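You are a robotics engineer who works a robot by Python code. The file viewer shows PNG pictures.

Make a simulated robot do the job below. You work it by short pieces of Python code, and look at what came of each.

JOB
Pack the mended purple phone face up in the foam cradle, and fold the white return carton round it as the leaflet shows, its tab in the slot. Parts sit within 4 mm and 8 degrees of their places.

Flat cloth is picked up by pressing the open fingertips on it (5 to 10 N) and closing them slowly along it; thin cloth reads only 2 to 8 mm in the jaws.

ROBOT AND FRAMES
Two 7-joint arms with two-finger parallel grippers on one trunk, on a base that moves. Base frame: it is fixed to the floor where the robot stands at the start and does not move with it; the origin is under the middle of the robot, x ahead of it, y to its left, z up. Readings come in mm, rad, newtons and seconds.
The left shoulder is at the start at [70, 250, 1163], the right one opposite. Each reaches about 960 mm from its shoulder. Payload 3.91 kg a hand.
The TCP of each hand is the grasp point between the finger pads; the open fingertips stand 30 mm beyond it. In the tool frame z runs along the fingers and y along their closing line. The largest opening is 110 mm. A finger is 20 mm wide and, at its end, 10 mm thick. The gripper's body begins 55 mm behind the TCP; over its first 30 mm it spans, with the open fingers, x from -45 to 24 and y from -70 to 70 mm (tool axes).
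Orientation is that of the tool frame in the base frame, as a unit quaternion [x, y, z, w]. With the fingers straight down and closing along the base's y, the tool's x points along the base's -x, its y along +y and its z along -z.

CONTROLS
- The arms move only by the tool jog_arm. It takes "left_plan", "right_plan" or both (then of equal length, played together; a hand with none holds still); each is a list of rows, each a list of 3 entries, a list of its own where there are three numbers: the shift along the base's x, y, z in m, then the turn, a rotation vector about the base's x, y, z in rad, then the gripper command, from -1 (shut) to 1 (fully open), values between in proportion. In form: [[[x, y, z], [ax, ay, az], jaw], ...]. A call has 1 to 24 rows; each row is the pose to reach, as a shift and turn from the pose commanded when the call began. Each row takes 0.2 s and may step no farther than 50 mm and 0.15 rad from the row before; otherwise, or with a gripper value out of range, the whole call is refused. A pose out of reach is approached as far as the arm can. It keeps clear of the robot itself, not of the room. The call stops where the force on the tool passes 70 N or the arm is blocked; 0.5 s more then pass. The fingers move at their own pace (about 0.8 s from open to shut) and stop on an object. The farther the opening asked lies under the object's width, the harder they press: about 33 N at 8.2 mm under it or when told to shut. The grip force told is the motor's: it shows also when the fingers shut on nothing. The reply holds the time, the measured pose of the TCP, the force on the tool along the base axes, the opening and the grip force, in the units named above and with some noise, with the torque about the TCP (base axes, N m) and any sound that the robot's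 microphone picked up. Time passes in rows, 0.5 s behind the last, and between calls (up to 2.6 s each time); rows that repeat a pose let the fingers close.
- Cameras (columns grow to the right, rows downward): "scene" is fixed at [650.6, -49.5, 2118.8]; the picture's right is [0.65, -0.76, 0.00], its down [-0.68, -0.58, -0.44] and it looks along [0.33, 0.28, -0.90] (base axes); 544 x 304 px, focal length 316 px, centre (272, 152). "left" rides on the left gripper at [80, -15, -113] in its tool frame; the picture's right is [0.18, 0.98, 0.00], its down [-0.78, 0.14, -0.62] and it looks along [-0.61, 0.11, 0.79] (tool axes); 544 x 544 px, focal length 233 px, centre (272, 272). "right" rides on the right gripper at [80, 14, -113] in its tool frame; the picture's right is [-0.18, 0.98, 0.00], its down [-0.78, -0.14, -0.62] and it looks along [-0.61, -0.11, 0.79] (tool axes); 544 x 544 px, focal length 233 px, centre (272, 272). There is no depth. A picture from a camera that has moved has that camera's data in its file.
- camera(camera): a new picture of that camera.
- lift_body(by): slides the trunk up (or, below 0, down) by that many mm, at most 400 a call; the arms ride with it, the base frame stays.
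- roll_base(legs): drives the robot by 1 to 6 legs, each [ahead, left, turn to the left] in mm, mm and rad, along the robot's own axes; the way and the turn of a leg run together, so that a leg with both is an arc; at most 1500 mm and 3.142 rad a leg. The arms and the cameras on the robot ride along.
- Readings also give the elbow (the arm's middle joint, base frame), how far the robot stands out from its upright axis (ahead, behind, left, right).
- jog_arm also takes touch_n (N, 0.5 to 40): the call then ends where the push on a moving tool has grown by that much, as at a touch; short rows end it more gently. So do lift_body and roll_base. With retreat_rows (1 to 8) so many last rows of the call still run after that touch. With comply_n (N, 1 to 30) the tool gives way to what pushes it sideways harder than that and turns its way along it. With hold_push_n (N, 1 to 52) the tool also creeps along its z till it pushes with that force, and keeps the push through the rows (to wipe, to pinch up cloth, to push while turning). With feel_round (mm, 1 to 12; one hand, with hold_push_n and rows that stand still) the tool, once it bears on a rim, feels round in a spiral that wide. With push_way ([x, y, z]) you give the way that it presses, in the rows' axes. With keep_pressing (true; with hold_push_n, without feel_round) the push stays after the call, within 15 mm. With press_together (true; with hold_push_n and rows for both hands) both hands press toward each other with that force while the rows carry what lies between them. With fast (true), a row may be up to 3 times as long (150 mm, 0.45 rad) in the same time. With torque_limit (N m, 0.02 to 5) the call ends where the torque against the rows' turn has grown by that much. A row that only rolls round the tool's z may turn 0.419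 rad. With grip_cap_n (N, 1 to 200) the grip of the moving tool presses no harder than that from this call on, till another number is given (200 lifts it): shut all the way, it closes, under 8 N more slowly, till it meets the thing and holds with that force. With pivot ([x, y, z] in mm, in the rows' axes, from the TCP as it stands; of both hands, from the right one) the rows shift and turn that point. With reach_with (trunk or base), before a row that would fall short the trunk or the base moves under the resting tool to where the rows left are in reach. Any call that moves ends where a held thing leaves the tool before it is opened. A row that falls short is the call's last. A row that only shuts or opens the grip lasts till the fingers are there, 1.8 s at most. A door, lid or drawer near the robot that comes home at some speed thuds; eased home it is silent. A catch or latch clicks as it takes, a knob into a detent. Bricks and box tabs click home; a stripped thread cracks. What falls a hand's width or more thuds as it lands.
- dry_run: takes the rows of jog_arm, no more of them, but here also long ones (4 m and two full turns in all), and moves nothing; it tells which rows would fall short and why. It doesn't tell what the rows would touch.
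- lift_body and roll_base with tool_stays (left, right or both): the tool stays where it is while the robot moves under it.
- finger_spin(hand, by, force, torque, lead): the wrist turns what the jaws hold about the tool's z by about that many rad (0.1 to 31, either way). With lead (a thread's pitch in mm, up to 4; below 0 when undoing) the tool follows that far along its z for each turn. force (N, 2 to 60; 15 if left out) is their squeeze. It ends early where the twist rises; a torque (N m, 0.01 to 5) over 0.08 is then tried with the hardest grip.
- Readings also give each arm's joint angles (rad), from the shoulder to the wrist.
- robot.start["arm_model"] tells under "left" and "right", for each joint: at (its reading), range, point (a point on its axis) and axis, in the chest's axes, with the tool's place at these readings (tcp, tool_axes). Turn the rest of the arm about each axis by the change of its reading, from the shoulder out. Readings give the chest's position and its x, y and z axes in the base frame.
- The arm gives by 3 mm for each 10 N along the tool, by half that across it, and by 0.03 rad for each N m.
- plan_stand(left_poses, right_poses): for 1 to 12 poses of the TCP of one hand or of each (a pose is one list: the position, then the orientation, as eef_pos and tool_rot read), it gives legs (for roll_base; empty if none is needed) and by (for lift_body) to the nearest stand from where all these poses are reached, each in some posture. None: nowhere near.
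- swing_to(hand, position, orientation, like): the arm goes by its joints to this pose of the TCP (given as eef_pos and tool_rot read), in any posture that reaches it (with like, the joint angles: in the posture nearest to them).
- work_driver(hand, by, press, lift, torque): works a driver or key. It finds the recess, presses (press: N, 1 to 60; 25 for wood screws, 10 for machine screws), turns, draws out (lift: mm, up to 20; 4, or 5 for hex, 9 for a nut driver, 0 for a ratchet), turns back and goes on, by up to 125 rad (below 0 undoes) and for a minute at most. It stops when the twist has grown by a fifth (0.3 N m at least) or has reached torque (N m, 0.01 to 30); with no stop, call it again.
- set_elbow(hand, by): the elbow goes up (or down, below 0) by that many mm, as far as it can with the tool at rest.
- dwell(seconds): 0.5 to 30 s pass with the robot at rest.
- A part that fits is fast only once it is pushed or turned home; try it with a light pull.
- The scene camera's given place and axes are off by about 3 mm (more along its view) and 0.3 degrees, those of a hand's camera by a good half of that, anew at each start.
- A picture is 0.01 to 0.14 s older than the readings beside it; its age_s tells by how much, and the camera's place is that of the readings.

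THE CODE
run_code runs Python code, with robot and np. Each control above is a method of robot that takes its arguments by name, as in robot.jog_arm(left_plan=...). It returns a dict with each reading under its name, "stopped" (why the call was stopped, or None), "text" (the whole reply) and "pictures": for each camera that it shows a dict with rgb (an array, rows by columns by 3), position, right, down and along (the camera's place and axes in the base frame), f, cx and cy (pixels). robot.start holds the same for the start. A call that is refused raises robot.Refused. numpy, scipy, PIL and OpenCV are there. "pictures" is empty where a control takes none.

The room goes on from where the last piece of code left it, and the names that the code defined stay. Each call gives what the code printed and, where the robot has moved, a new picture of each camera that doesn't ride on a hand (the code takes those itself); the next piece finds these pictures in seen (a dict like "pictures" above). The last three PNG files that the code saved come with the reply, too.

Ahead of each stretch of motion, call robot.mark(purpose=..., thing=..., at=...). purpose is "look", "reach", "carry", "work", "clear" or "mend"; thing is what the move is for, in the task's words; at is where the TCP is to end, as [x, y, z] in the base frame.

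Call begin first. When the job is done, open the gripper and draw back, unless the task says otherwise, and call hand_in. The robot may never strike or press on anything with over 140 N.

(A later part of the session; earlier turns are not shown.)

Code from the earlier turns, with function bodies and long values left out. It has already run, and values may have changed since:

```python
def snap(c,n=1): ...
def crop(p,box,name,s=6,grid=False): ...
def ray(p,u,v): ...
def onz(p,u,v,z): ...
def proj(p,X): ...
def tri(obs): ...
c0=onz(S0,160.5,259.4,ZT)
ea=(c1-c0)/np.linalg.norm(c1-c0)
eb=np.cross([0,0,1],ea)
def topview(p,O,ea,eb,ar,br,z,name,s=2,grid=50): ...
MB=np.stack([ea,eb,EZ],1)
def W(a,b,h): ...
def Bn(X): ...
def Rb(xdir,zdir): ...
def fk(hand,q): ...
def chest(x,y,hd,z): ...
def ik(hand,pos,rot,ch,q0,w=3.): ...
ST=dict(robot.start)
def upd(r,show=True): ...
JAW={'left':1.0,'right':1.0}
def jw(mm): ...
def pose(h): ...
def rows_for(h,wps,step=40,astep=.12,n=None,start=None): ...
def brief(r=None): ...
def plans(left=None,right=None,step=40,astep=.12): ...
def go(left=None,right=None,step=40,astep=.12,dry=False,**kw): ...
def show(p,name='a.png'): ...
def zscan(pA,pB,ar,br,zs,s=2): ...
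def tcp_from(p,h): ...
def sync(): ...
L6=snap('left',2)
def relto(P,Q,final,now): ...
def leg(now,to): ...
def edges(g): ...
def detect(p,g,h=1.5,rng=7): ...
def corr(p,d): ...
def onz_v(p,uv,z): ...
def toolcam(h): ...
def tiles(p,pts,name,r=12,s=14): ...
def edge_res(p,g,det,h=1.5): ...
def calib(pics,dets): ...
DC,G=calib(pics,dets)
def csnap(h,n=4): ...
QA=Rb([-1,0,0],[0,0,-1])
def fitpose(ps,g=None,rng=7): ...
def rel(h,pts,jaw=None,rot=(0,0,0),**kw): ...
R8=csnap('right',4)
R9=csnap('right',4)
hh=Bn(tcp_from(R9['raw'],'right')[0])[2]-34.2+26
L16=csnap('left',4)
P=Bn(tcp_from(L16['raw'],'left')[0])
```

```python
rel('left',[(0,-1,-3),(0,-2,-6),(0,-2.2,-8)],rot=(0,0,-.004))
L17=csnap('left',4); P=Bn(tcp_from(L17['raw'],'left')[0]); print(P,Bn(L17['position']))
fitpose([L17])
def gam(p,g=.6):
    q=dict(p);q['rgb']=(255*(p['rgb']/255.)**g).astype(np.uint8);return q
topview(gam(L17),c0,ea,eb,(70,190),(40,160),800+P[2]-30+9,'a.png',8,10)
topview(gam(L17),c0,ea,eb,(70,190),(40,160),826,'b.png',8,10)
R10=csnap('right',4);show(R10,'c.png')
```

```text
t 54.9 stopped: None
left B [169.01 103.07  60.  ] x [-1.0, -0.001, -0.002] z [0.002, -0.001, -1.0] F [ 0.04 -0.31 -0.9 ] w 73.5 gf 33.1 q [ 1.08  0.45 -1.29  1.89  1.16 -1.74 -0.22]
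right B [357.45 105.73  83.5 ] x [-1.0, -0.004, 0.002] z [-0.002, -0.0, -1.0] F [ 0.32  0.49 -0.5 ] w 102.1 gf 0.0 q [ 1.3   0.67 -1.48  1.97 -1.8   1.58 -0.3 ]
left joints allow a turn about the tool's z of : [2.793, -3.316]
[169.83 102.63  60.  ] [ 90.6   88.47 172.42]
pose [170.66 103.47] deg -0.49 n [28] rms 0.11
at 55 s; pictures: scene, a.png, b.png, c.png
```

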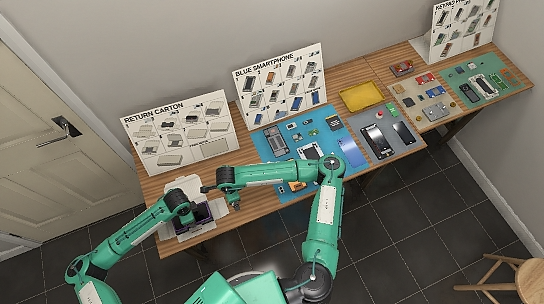

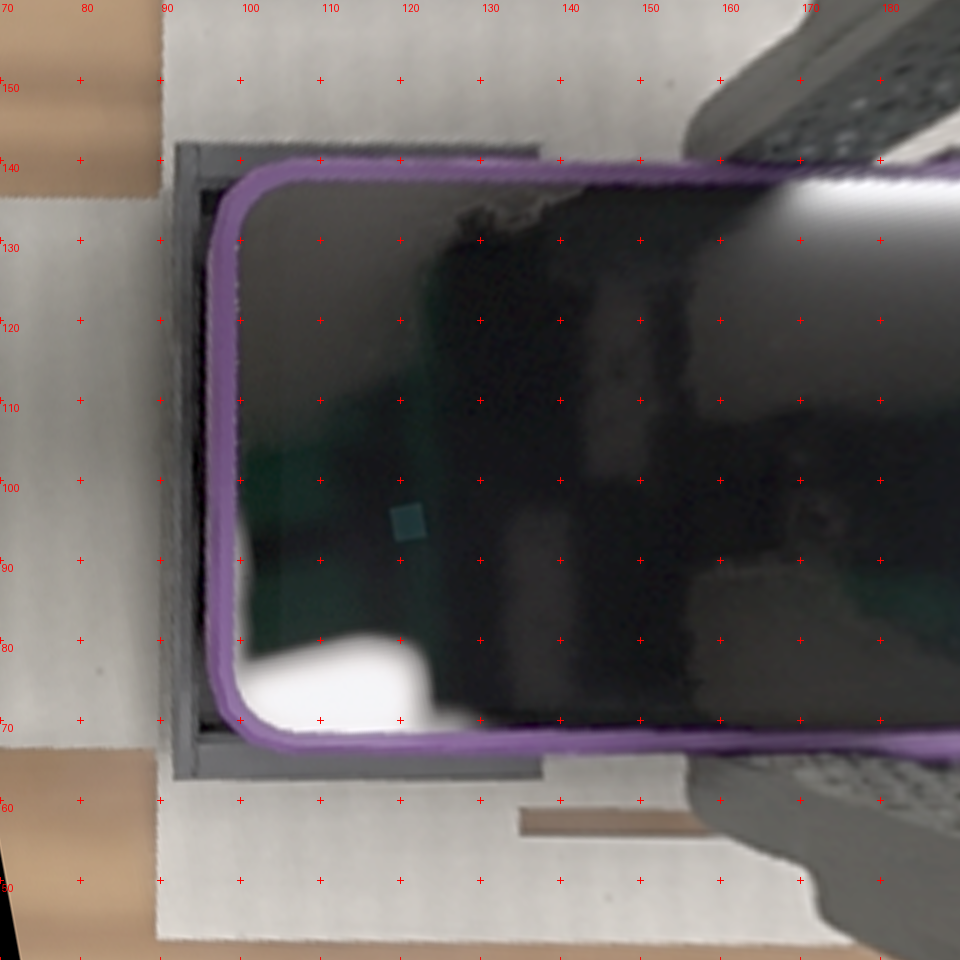

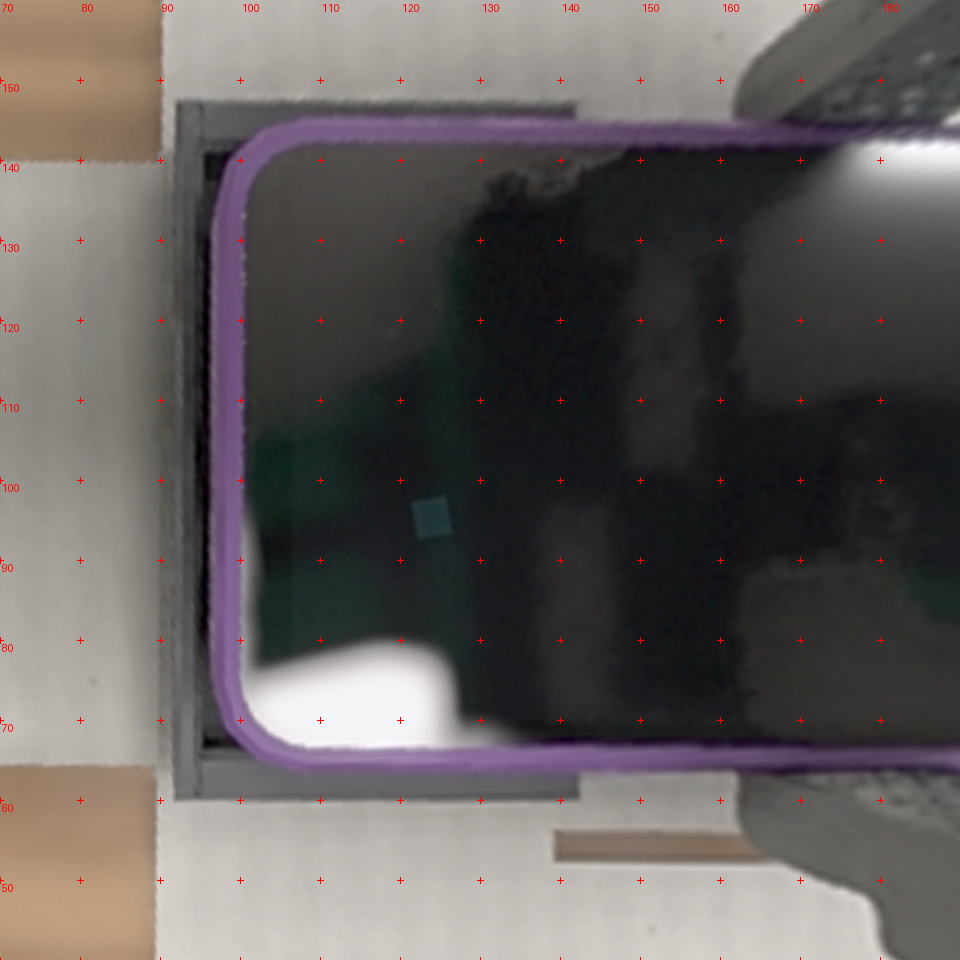

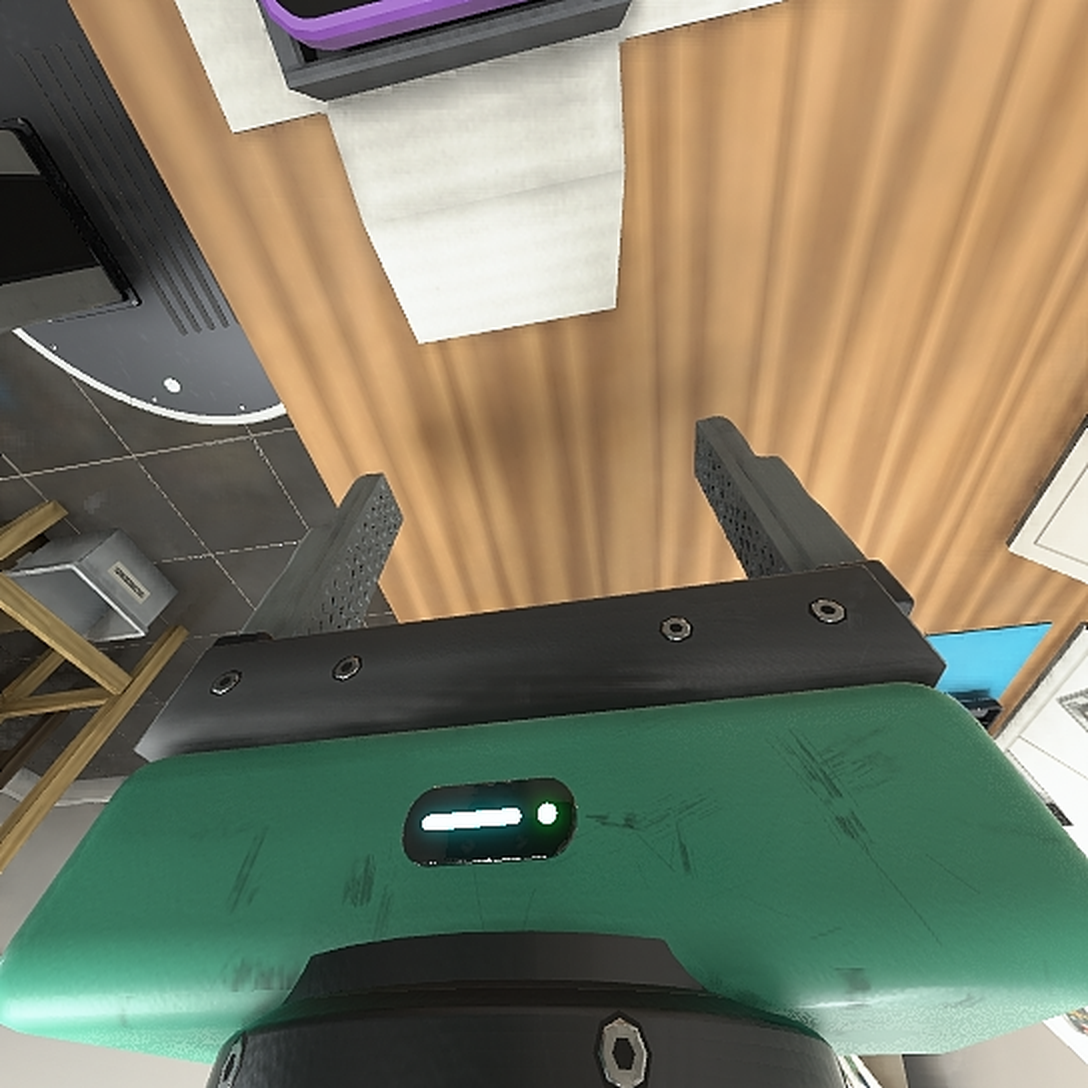

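```python
rel('left',[(.5,.6,-z) for z in [1,2,3,4,5.5,7,9,11,13,14.5,16,17,18,19,20,21]],touch_n=4)
L18=csnap('left',4); P=Bn(tcp_from(L18['raw'],'left')[0]); print(P,Bn(L18['position']))
fitpose([L18])
topview(gam(L18),c0,ea,eb,(70,190),(40,160),826,'b.png',8,10)
R10=csnap('right',4);crop(gam(R10),(80,0,400,180),'c.png',4)
```

```text
t 56.8 stopped: stopped in row 7 (left hand): the force on the tool changed by as much as was asked; the commanded pose now lies on the row's line, as far along as the tool got
left B [168.38 103.21  56.7 ] x [-1.0, -0.001, -0.001] z [0.001, -0.004, -1.0] F [ 0.    0.45 -2.5 ] w 73.5 gf 33.3 q [ 1.08  0.45 -1.3   1.88  1.16 -1.74 -0.22]
right B [357.45 105.73  83.4 ] x [-1.0, -0.004, 0.002] z [-0.002, -0.0, -1.0] F [ 0.36 -0.05  0.  ] w 102.1 gf 0.0 q [ 1.3   0.67 -1.48  1.97 -1.8   1.58 -0.3 ]
left joints allow a turn about the tool's z of : [2.793, -3.316]
stopped in row 7 (left hand) : the force on the tool changed by as much as was asked; the commanded pose now lies on the row's line, as far along as the tool got
[170.38 101.76  55.29] [ 91.44  87.66 167.91]
pose [171.03 102.01] deg -0.62 n [25] rms 0.12
at 57 s; pictures: scene, b.png, c.png
```

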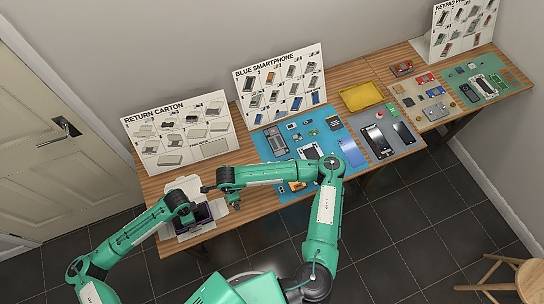

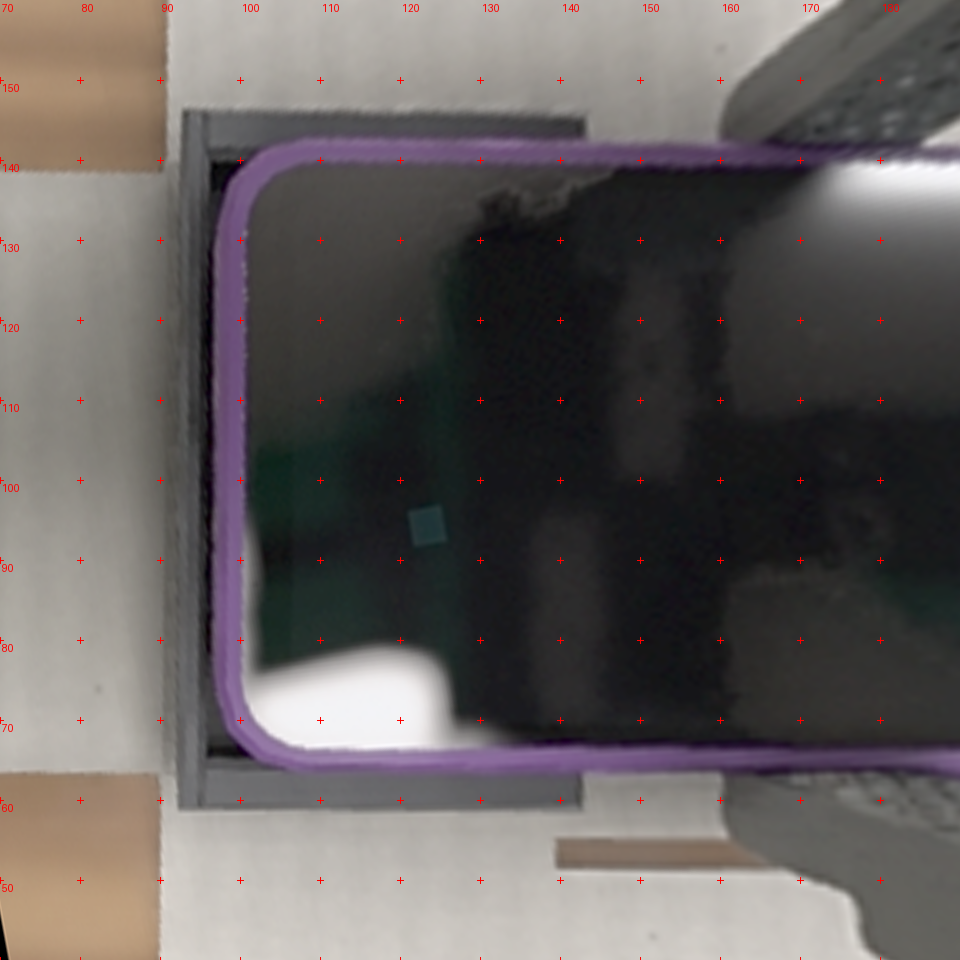

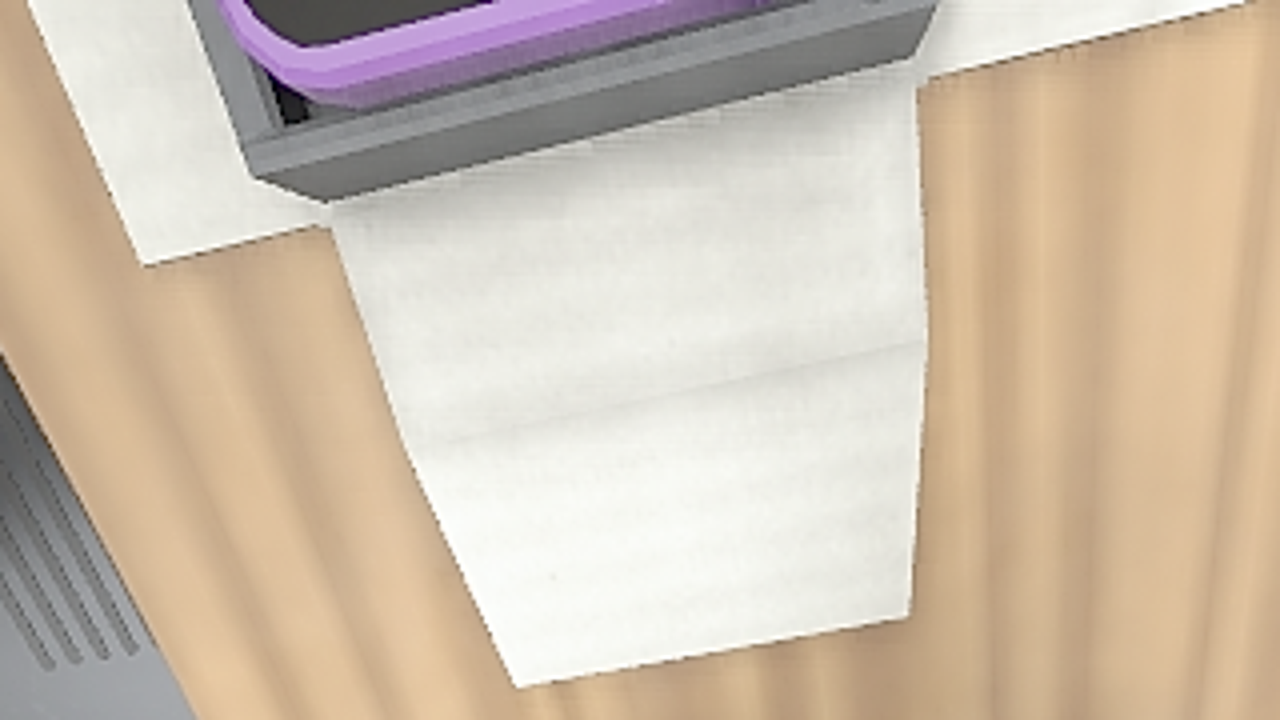

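```python
robot.mark(purpose='work',thing='purple phone',at=[float(v) for v in W(170.2,102,44)])
rel('left',[(-.3,.2,-z) for z in [0,1,2,3,4,5.5,7,8.5,10,11,12,13,14,15,16]],touch_n=10,rot=(0,0,-.002))
L19=csnap('left',4); P=Bn(tcp_from(L19['raw'],'left')[0]); print(P,Bn(L19['position']))
fitpose([L19])
topview(gam(L19),c0,ea,eb,(70,190),(40,160),825,'b.png',8,10)
R11=csnap('right',4);crop(gam(R11),(80,0,400,180),'c.png',4)
```

```text
t 60.3 stopped: stopped in row 15 (left hand): the force on the tool changed by as much as was asked; the commanded pose now lies on the row's line, as far along as the tool got
left B [170.04 103.46  45.1 ] x [-1.0, 0.011, -0.0] z [0.0, -0.002, -1.0] F [ 0.36 -0.05  0.2 ] w 73.5 gf 33.5 q [ 1.06  0.45 -1.31  1.87  1.14 -1.72 -0.24]
right B [357.36 105.69  83.5 ] x [-1.0, -0.004, 0.002] z [-0.002, -0.0, -1.0] F [ 0.68  0.89 -0.4 ] w 102.1 gf 0.0 q [ 1.3   0.67 -1.48  1.97 -1.8   1.58 -0.3 ]
left joints allow a turn about the tool's z of : [2.793, -3.316]
stopped in row 15 (left hand) : the force on the tool changed by as much as was asked; the commanded pose now lies on the row's line, as far along as the tool got
[170.28 102.09  46.09] [ 91.19  88.86 158.71]
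pose [171.26 102.36] deg -0.57 n [40] rms 0.09
at 60 s; pictures: scene, b.png, c.png
```

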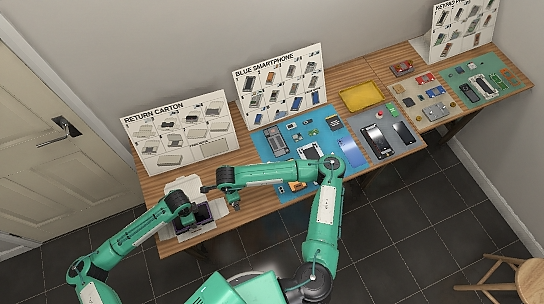

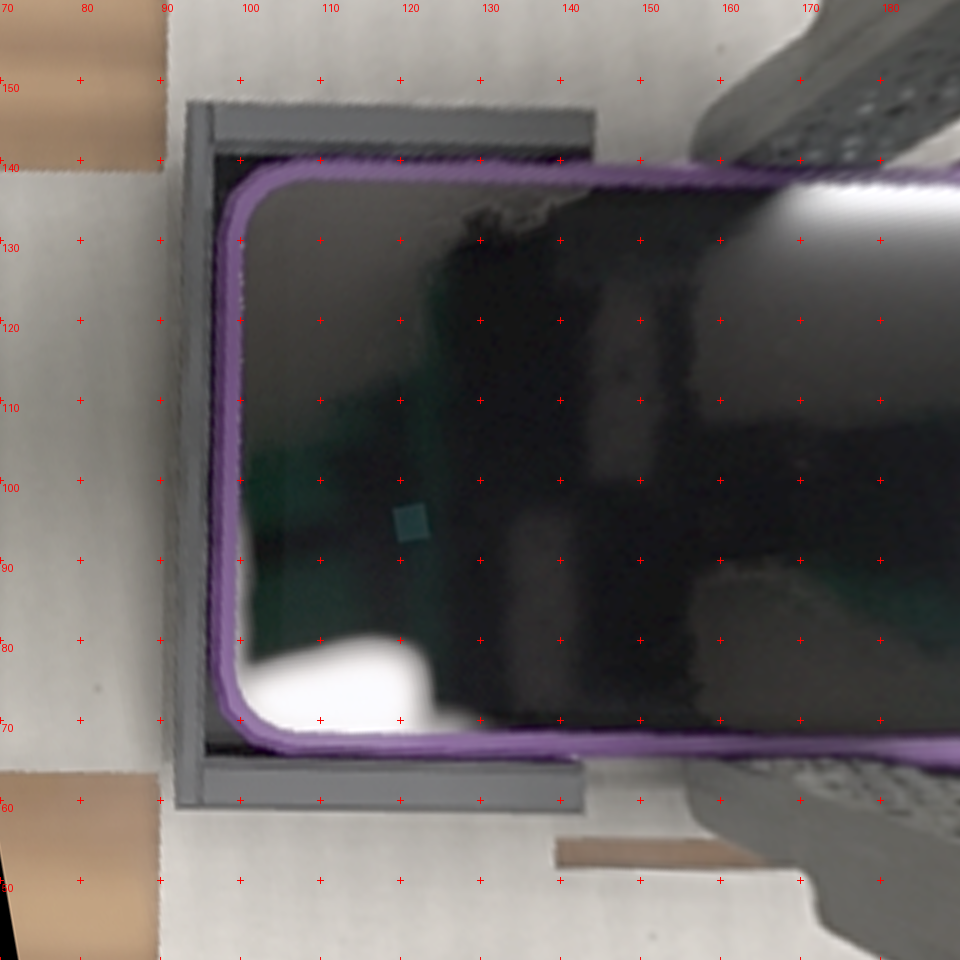

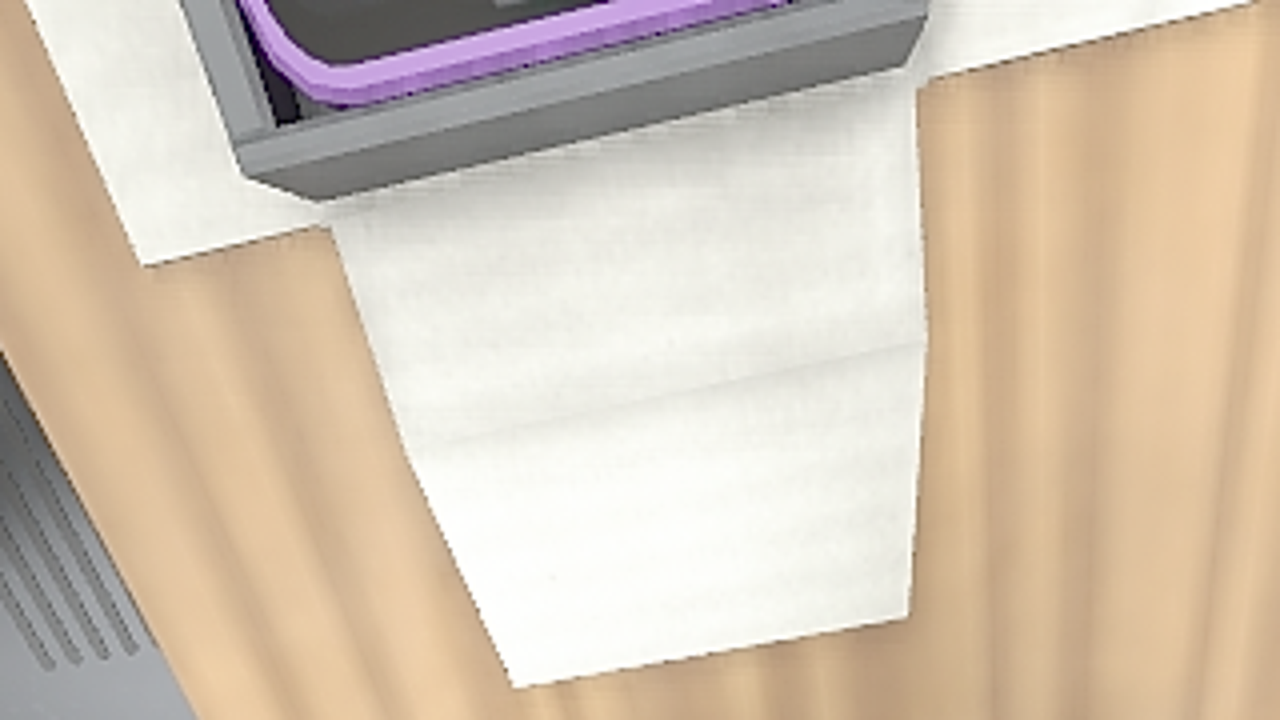

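```python
robot.mark(purpose='clear',thing='purple phone',at=[float(v) for v in W(170,102.3,68)])
rel('left',[(0,0,0,jw(92))])
sync()
robot.mark(purpose='reach',thing='carton side flaps',at=[float(v) for v in W(24,103.3,35)])
kw=dict(left=[(W(170,102.3,66),None,None),(W(70,103,66),QA,None),(W(30,103.3,48),None,None),(W(24,103.3,37),None,None)],
        right=[(W(350,104,72),QA,None),(W(322,102,48),QA,jw(92)),(W(318,102,38),QA,jw(92))],step=26)
go(dry=True,**kw); go(**kw)
L20=csnap('left',4); R12=csnap('right',4)
for h,p in(('left',L20),('right',R12)):
    print(h,Bn(tcp_from(p['raw'],h)[0])); fitpose([p])
show(L20,'a.png');show(R12,'b.png')
```

```text
t 60.8 stopped: None
left B [169.23 102.84  45.4 ] x [-1.0, 0.011, -0.001] z [0.001, -0.004, -1.0] F [ 0.49  0.13 -0.3 ] w 92.7 gf 0.1 q [ 1.06  0.45 -1.31  1.87  1.14 -1.73 -0.24]
right B [357.4 105.6  83.6] x [-1.0, -0.004, 0.002] z [-0.002, -0.0, -1.0] F [-0.27 -0.13  0.4 ] w 102.1 gf 0.1 q [ 1.3   0.67 -1.48  1.97 -1.8   1.58 -0.3 ]
left_mean force : [0.07, 0.26, 0.19]
right_mean force : [-0.18, -0.1, 0.22]
left joints allow a turn about the tool's z of : [2.793, -3.316]
8 rows; every row is in reach
t 63.8 stopped: None
left B [ 22.32 103.37  35.8 ] x [-1.0, 0.001, -0.006] z [0.006, 0.008, -1.0] F [0.23 0.45 0.4 ] w 92.7 gf 0.1 q [ 1.    0.81 -1.24  1.99  1.17 -1.63 -0.45]
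right B [316.03  99.81  35.3 ] x [-1.0, -0.001, -0.004] z [0.004, 0.001, -1.0] F [ 0.13 -0.72 -0.7 ] w 91.2 gf 0.0 q [ 1.23  0.57 -1.53  1.91 -1.89  1.53 -0.24]
left joints allow a turn about the tool's z of : [2.618, -3.665]
right joints allow a turn about the tool's z of : [3.491, -2.793]
left [ 22.61 102.97  34.58]
pose [171.57 100.65] deg -1.24 n [7] rms 0.21
right [315.99 102.29  37.6 ]
pose [170.27 104.63] deg -0.56 n [50] rms 0.67
at 64 s; pictures: scene, a.png, b.png
```

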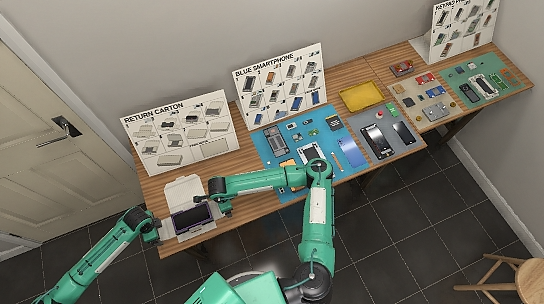

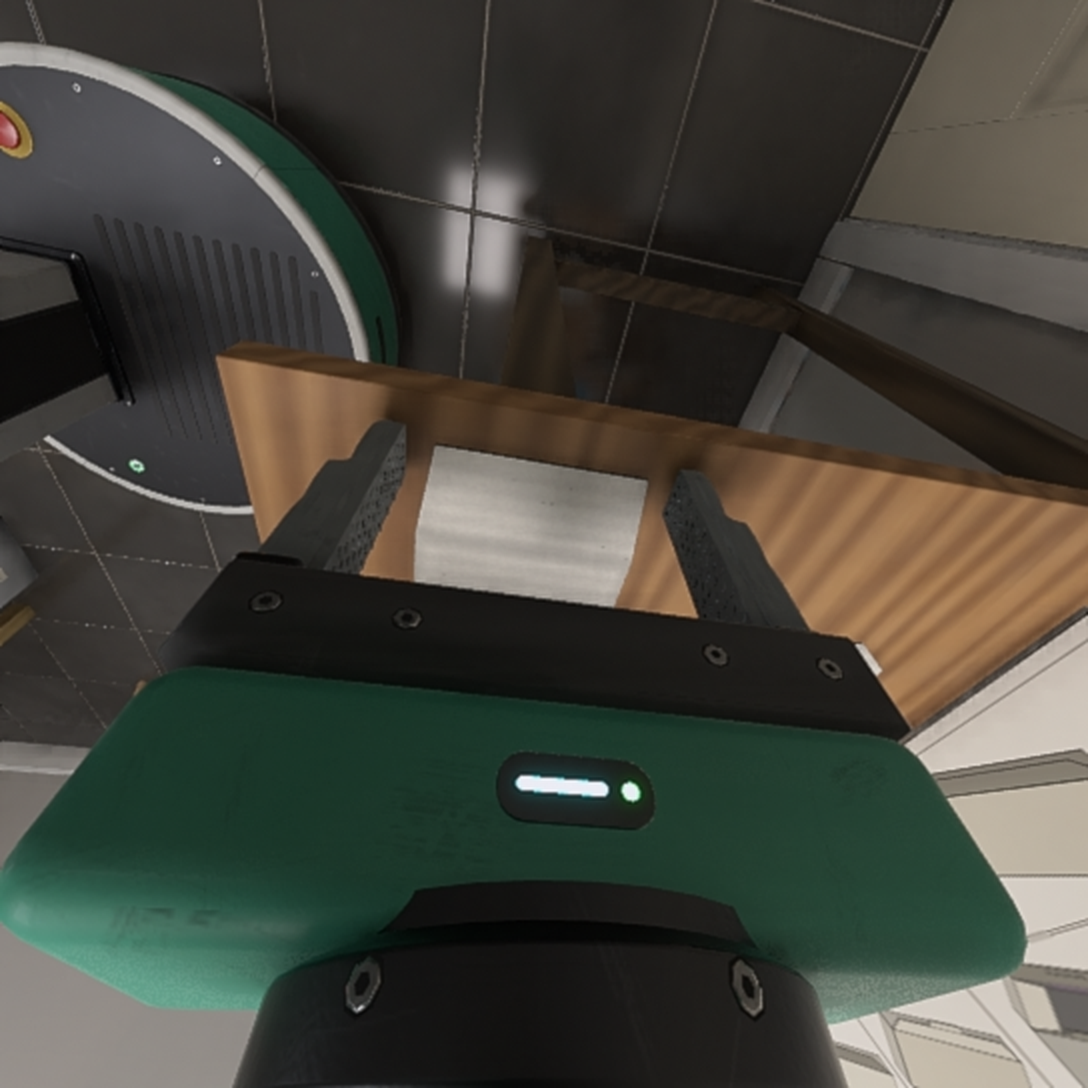

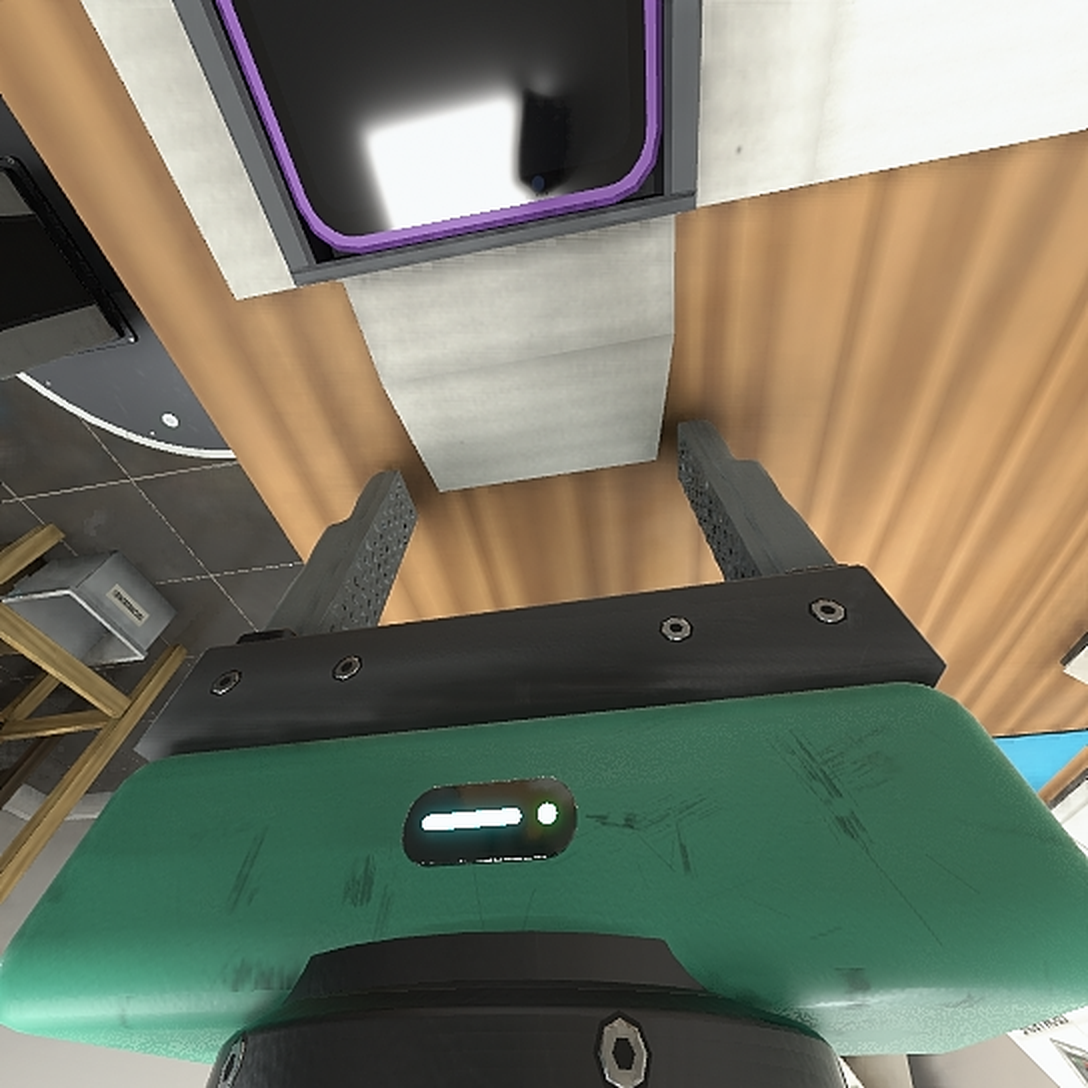

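```python
def row(d,rot,j): return [[float(v) for v in MB@np.array(d,float)/1000],[float(v) for v in MB@np.array(rot,float)],float(j)]
def jog(left=None,right=None,**kw):
    pl={}
    if left is not None: pl['left_plan']=left
    if right is not None: pl['right_plan']=right
    r=robot.jog_arm(**pl,**kw); upd(r,False)
    for k,v in pl.items(): JAW[k[:-5]]=v[-1][2]
    brief(r); return r
zl=[2,3.5,4,4,4]; zr=[2,4,4.7,4.7,4.7]
jog([row((.5,0,-z),(-.006,.004,0),JAW['left']) for z in zl],[row((1.5,.5,-z),(0,.003,0),JAW['right']) for z in zr],hold_push_n=3,keep_pressing=True)
```

```text
t 65.0 stopped: None
left B [ 22.1  103.37  29.9 ] x [-1.0, -0.001, 0.006] z [-0.006, 0.001, -1.0] F [ 0.53 -0.85  4.8 ] w 92.1 gf 0.0 q [ 0.99  0.8  -1.25  1.98  1.16 -1.63 -0.45]
right B [318.35  99.61  29.4 ] x [-1.0, -0.001, 0.002] z [-0.002, 0.001, -1.0] F [0.69 1.78 2.8 ] w 90.8 gf 0.1 q [ 1.22  0.57 -1.53  1.91 -1.9   1.52 -0.25]
left_mean force : [-0.15, 0.15, 4.41]
left_still pressing with : 3
right_mean force : [1.01, 1.11, 5.23]
right_still pressing with : 3
left joints allow a turn about the tool's z of : [2.618, -3.665]
right joints allow a turn about the tool's z of : [3.491, -2.793]
at 65 s; pictures: scene
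```

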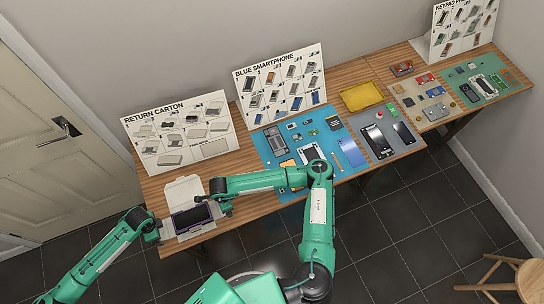

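```python
print(ST['left_torque'],ST['right_torque'])
Z=(0,0,0)
jog([row(Z,Z,-1)]*3,[row(Z,Z,-1)]*3,hold_push_n=3,grip_cap_n=9)
L21=csnap('left',3); R13=csnap('right',3)
for h,p in(('left',L21),('right',R13)):
    print(h,Bn(tcp_from(p['raw'],h)[0]))
crop(gam(L21),(150,170,400,320),'a.png',6);crop(gam(R13),(130,80,400,300),'b.png',5)
```

```text
[0.05, -0.04, -0.02] [-0.03, 0.03, 0.01]
t 67.0 stopped: None
left B [ 21.7  103.73  29.9 ] x [-1.0, -0.001, 0.004] z [-0.004, -0.001, -1.0] F [-0.88  2.02  3.3 ] w 79.1 gf 6.3 q [ 0.99  0.8  -1.24  1.98  1.16 -1.63 -0.45]
right B [318.53  99.48  29.4 ] x [-1.0, -0.001, 0.0] z [0.0, 0.0, -1.0] F [ 2.05 -0.33  2.5 ] w 78.6 gf 8.0 q [ 1.22  0.57 -1.53  1.91 -1.9   1.52 -0.25]
left_mean force : [-0.52, 1.94, 2.32]
right_mean force : [0.86, -1.23, 2.54]
left joints allow a turn about the tool's z of : [2.618, -3.665]
right joints allow a turn about the tool's z of : [3.491, -2.793]
left [ 23.34 104.38  30.75]
right [318.82 101.98  32.45]
at 67 s; pictures: scene, a.png, b.png
```

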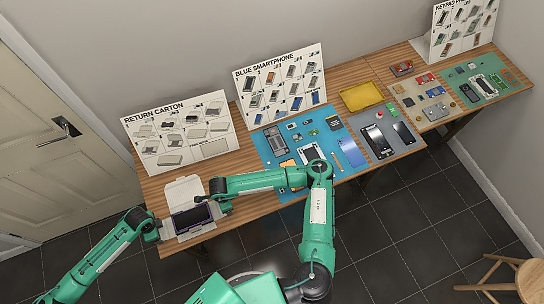

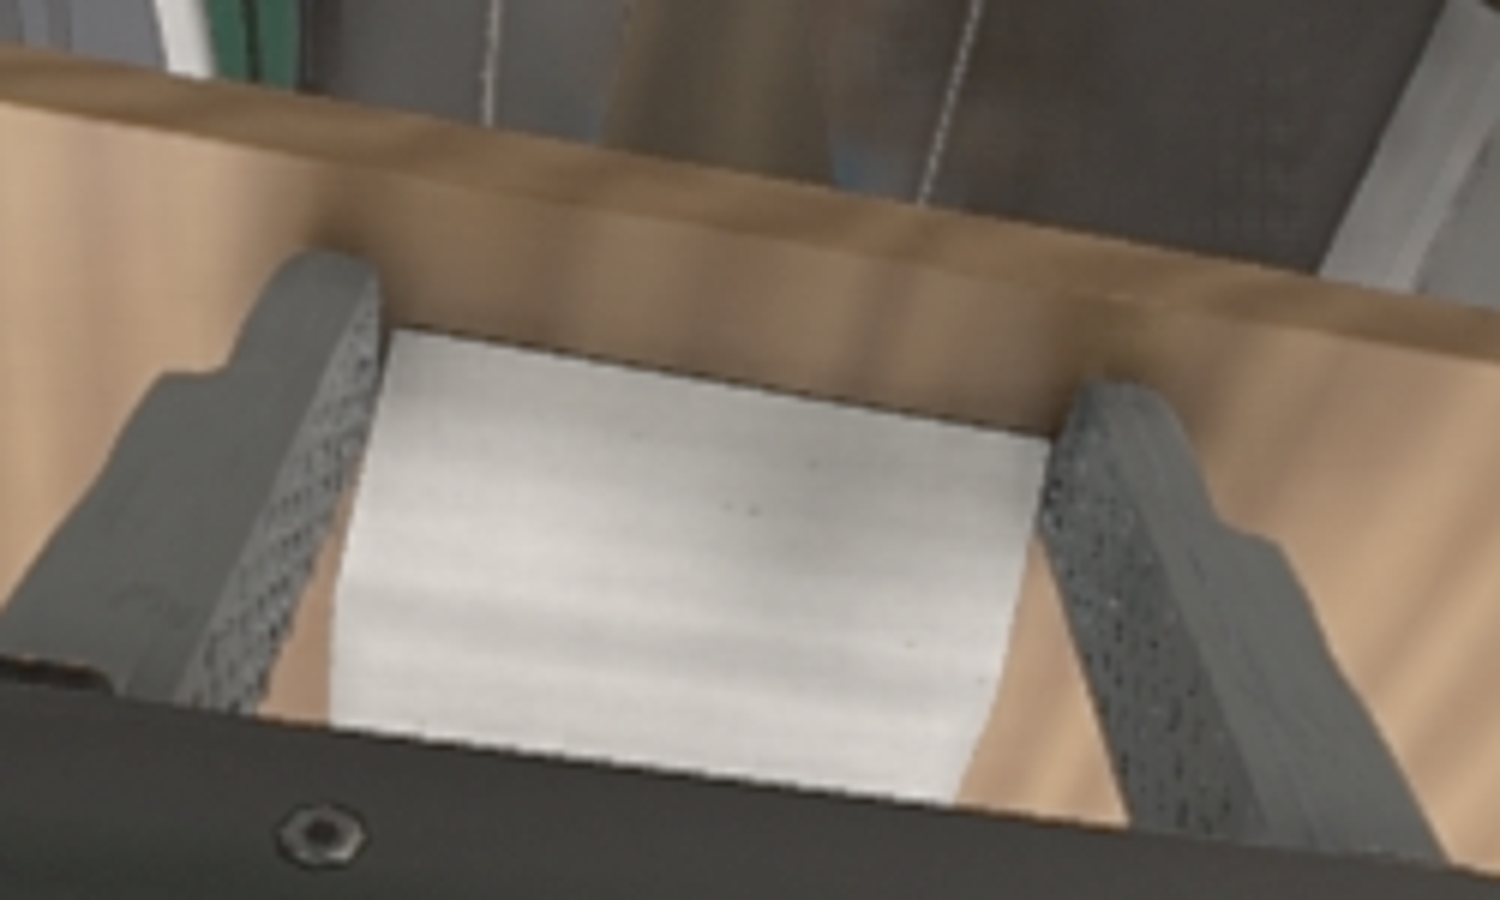

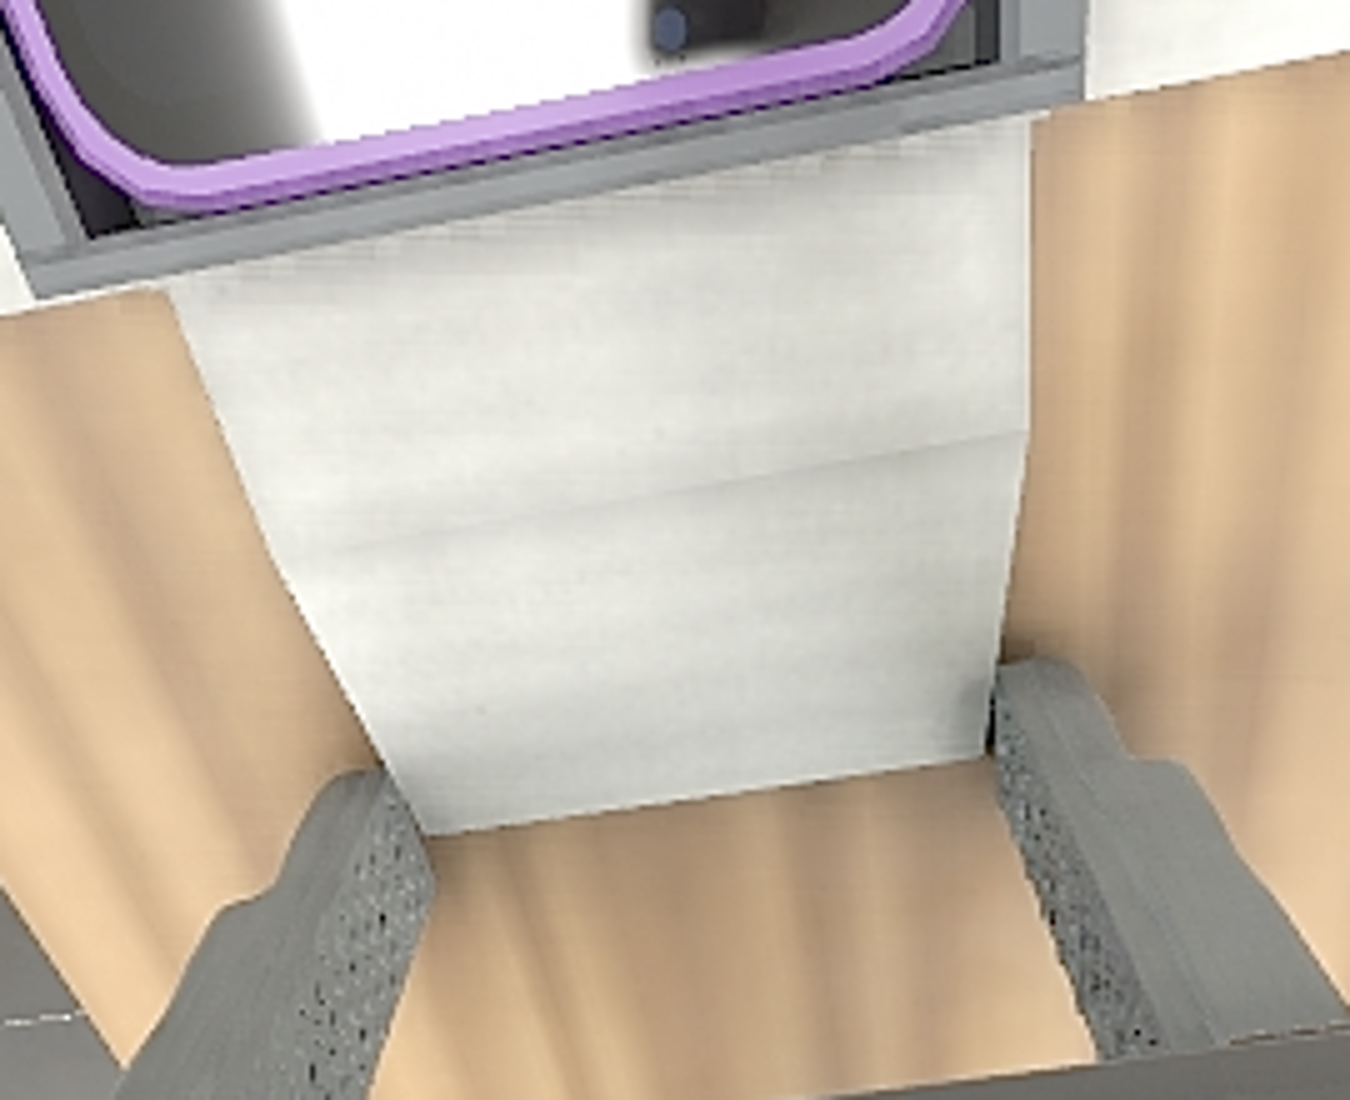

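```python
def chain(t1,t2,r1=29.7,r2=27.3):
    t1,t2=np.radians([t1,t2]); return np.array([r1*np.cos(t1)+r2*np.cos(t1+t2),r1*np.sin(t1)+r2*np.sin(t1+t2)])
def both_arc(start,seq,**kw):
    p0=chain(*start); ds=[chain(*s)-p0 for s in seq]
    return jog([row((-d[0],0,d[1]),Z,-1) for d in ds],[row((d[0],0,d[1]),Z,-1) for d in ds],**kw)
def look2(lb=(130,130,420,330),rb=(110,40,420,320)):
    global LL,RR
    LL=csnap('left',3); RR=csnap('right',3)
    for h,p in(('left',LL),('right',RR)): print(h,'cam-tcp',Bn(tcp_from(p['raw'],h)[0]))
    crop(LL,lb,'a.png',max(2,1200//(lb[2]-lb[0])),20);crop(RR,rb,'b.png',max(2,1300//(rb[2]-rb[0])),20)
robot.mark(purpose='work',thing='carton side walls',at=[float(v) for v in W(80,103.3,87)])
both_arc((0,0),[(1.5,0),(4,1),(7,3),(11,6),(15,9),(20,12)])
look2()
```

```text
t 68.6 stopped: None
left B [ 26.3  102.76  53.9 ] x [-1.0, -0.001, 0.005] z [-0.005, -0.003, -1.0] F [-3.18 -0.33  0.4 ] w 79.1 gf 6.6 q [ 1.02  0.79 -1.22  2.01  1.2  -1.68 -0.42]
right B [312.64 101.04  53.7 ] x [-1.0, -0.001, 0.0] z [0.0, 0.0, -1.0] F [4.04 1.31 1.5 ] w 78.8 gf 7.2 q [ 1.25  0.56 -1.51  1.92 -1.86  1.56 -0.23]
left joints allow a turn about the tool's z of : [2.618, -3.491]
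right joints allow a turn about the tool's z of : [3.491, -2.793]
left cam-tcp [ 28.41 102.55  53.9 ]
right cam-tcp [312.31 101.4   56.9 ]
at 69 s; pictures: scene, a.png, b.png
```

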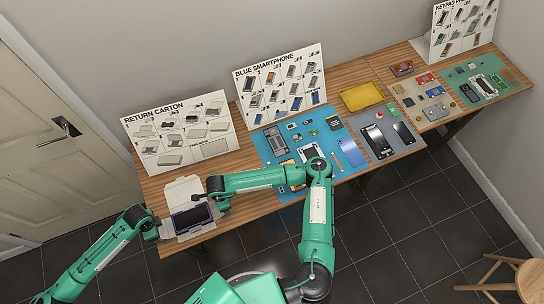

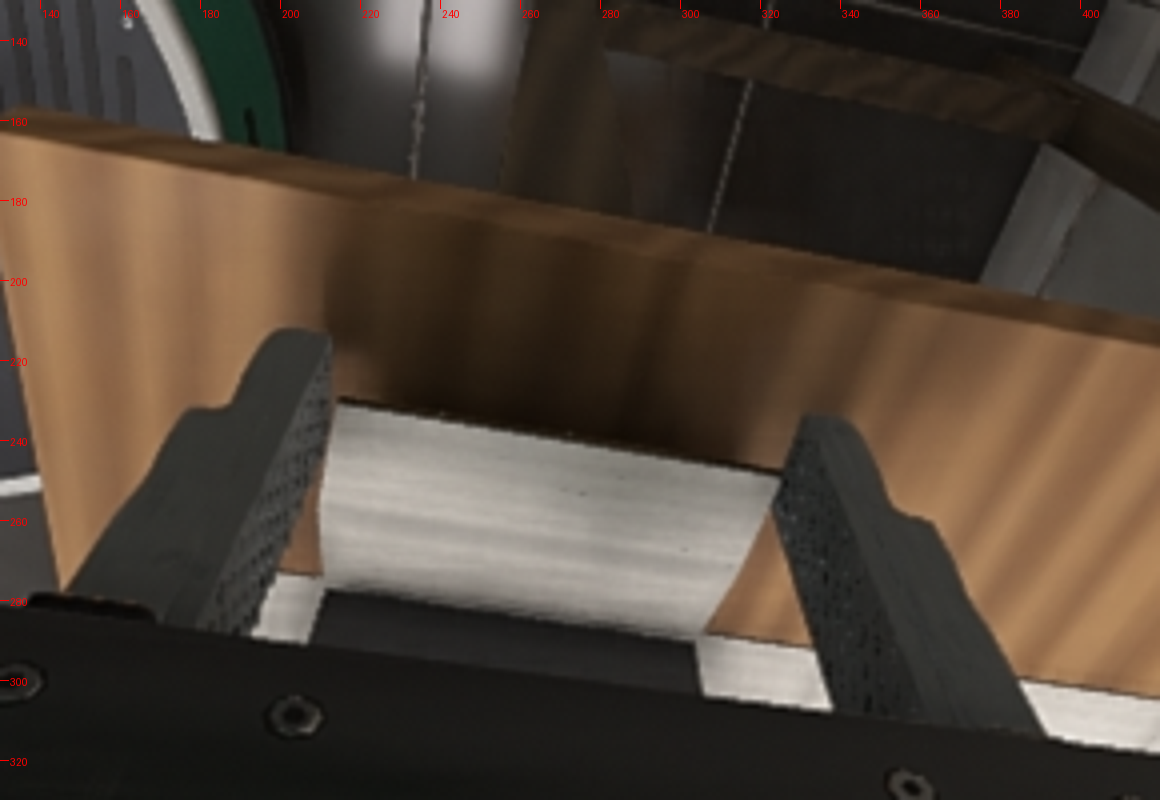

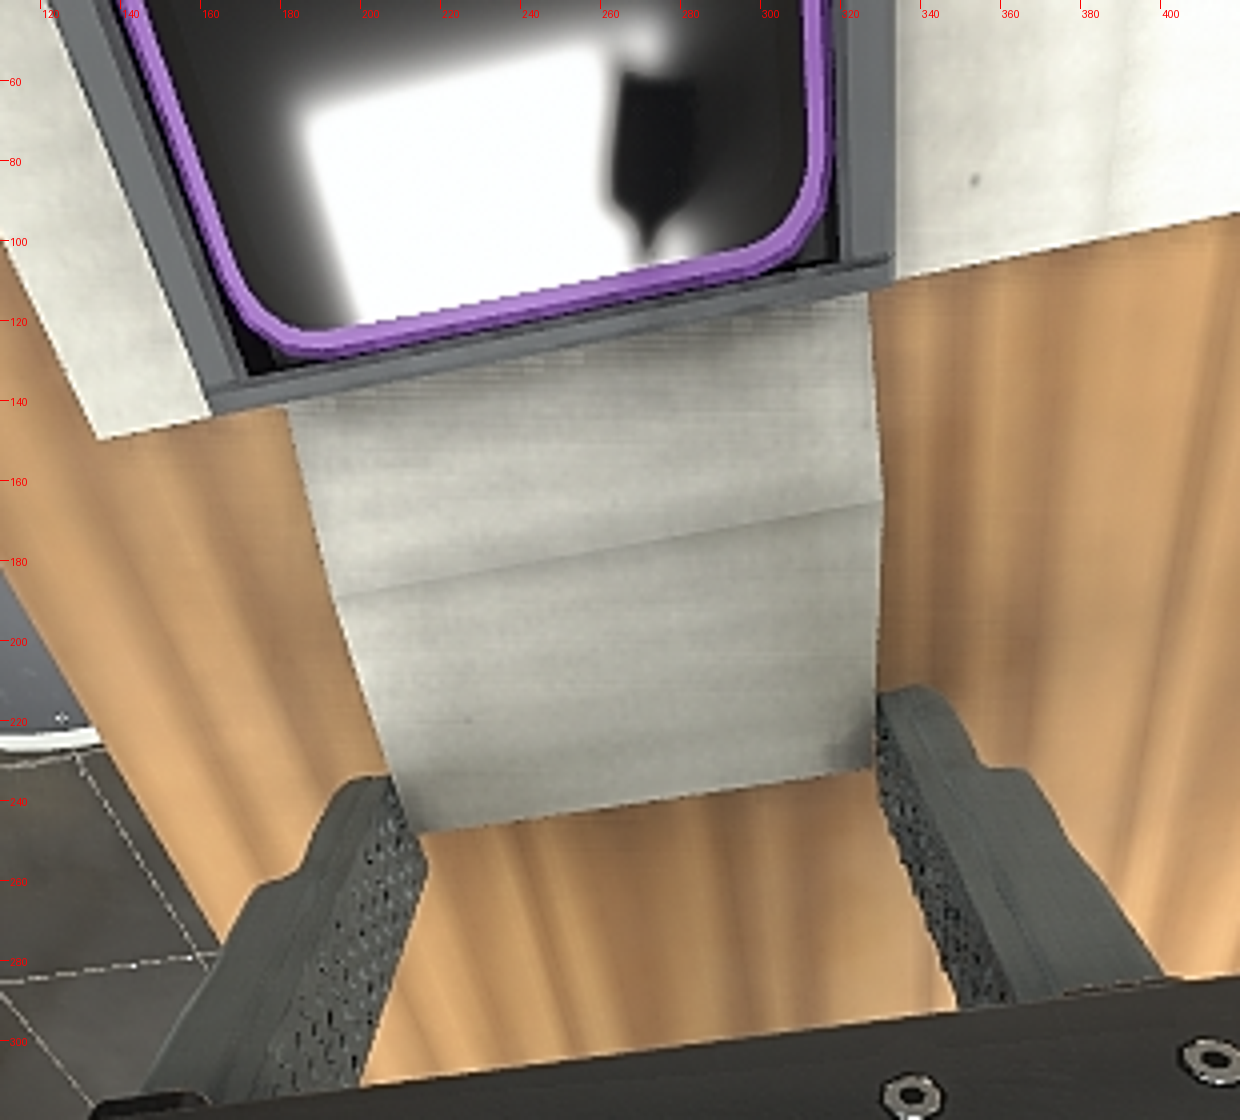

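```python
def pair(p,uv1,uv2,w,d=(0,1,0)):
    o,d1=ray(p,*uv1);_,d2=ray(p,*uv2); D=MB@np.array(d,float)*w
    t=np.linalg.lstsq(np.stack([-d1,d2],1),D,rcond=None)[0]
    return Bn(o+(d1*t[0]+d2*t[1])/2)
A=pair(RR,(193.5,189),(330.5,165),88);B=pair(RR,(214.5,248),(328,231.5),76.4)
H=Bn(onz(RR,134.3,150,803.7));print(H,A,B)
print(np.degrees(np.arctan2(A[2]-3.7,A[0]-H[0])),np.degrees(np.arctan2(B[2]-A[2],B[0]-A[0])))
A=pair(R13,(186.5,193),(335.5,166),88);B=pair(R13,(215.5,247),(327,231),76.4);print(A,B)
```

```text
[249.65  27.06   3.7 ] [277.16 101.69  12.61] [312.75 101.59  30.07]
17.937638766848522 26.130859738814962
[281.37 102.42   1.57] [320.31 102.03   2.82]
at 69 s; pictures: none, as the robot has not moved
```

```python
both_arc((20,12),[(24,14),(30,16),(37,18),(44,20),(51,21),(58,22),(65,23),(72,24),(79,25),(84,26)])
look2((110,130,440,330),(90,60,440,320))
```

```text
t 69.3 stopped: stopped in row 2 (left hand): the held thing left the tool; the commanded pose is now the measured one
left B [ 32.15 102.62  58.6 ] x [-1.0, 0.001, 0.001] z [-0.001, -0.002, -1.0] F [ 0.13 -0.72  0.6 ] w 69.3 gf 0.0 q [ 1.03  0.78 -1.22  2.01  1.21 -1.69 -0.41]
right B [306.84 102.43  62.6 ] x [-1.0, -0.001, 0.002] z [-0.002, -0.0, -1.0] F [-0.   -0.22  0.  ] w 73.2 gf 0.0 q [ 1.26  0.55 -1.5   1.92 -1.85  1.57 -0.23]
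left joints allow a turn about the tool's z of : [2.618, -3.491]
right joints allow a turn about the tool's z of : [3.316, -2.793]
stopped in row 2 (left hand) : the held thing left the tool; the commanded pose is now the measured one
left cam-tcp [ 33.   102.05  60.78]
right cam-tcp [306.94 102.37  64.59]
at 71 s; pictures: scene, a.png, b.png
```

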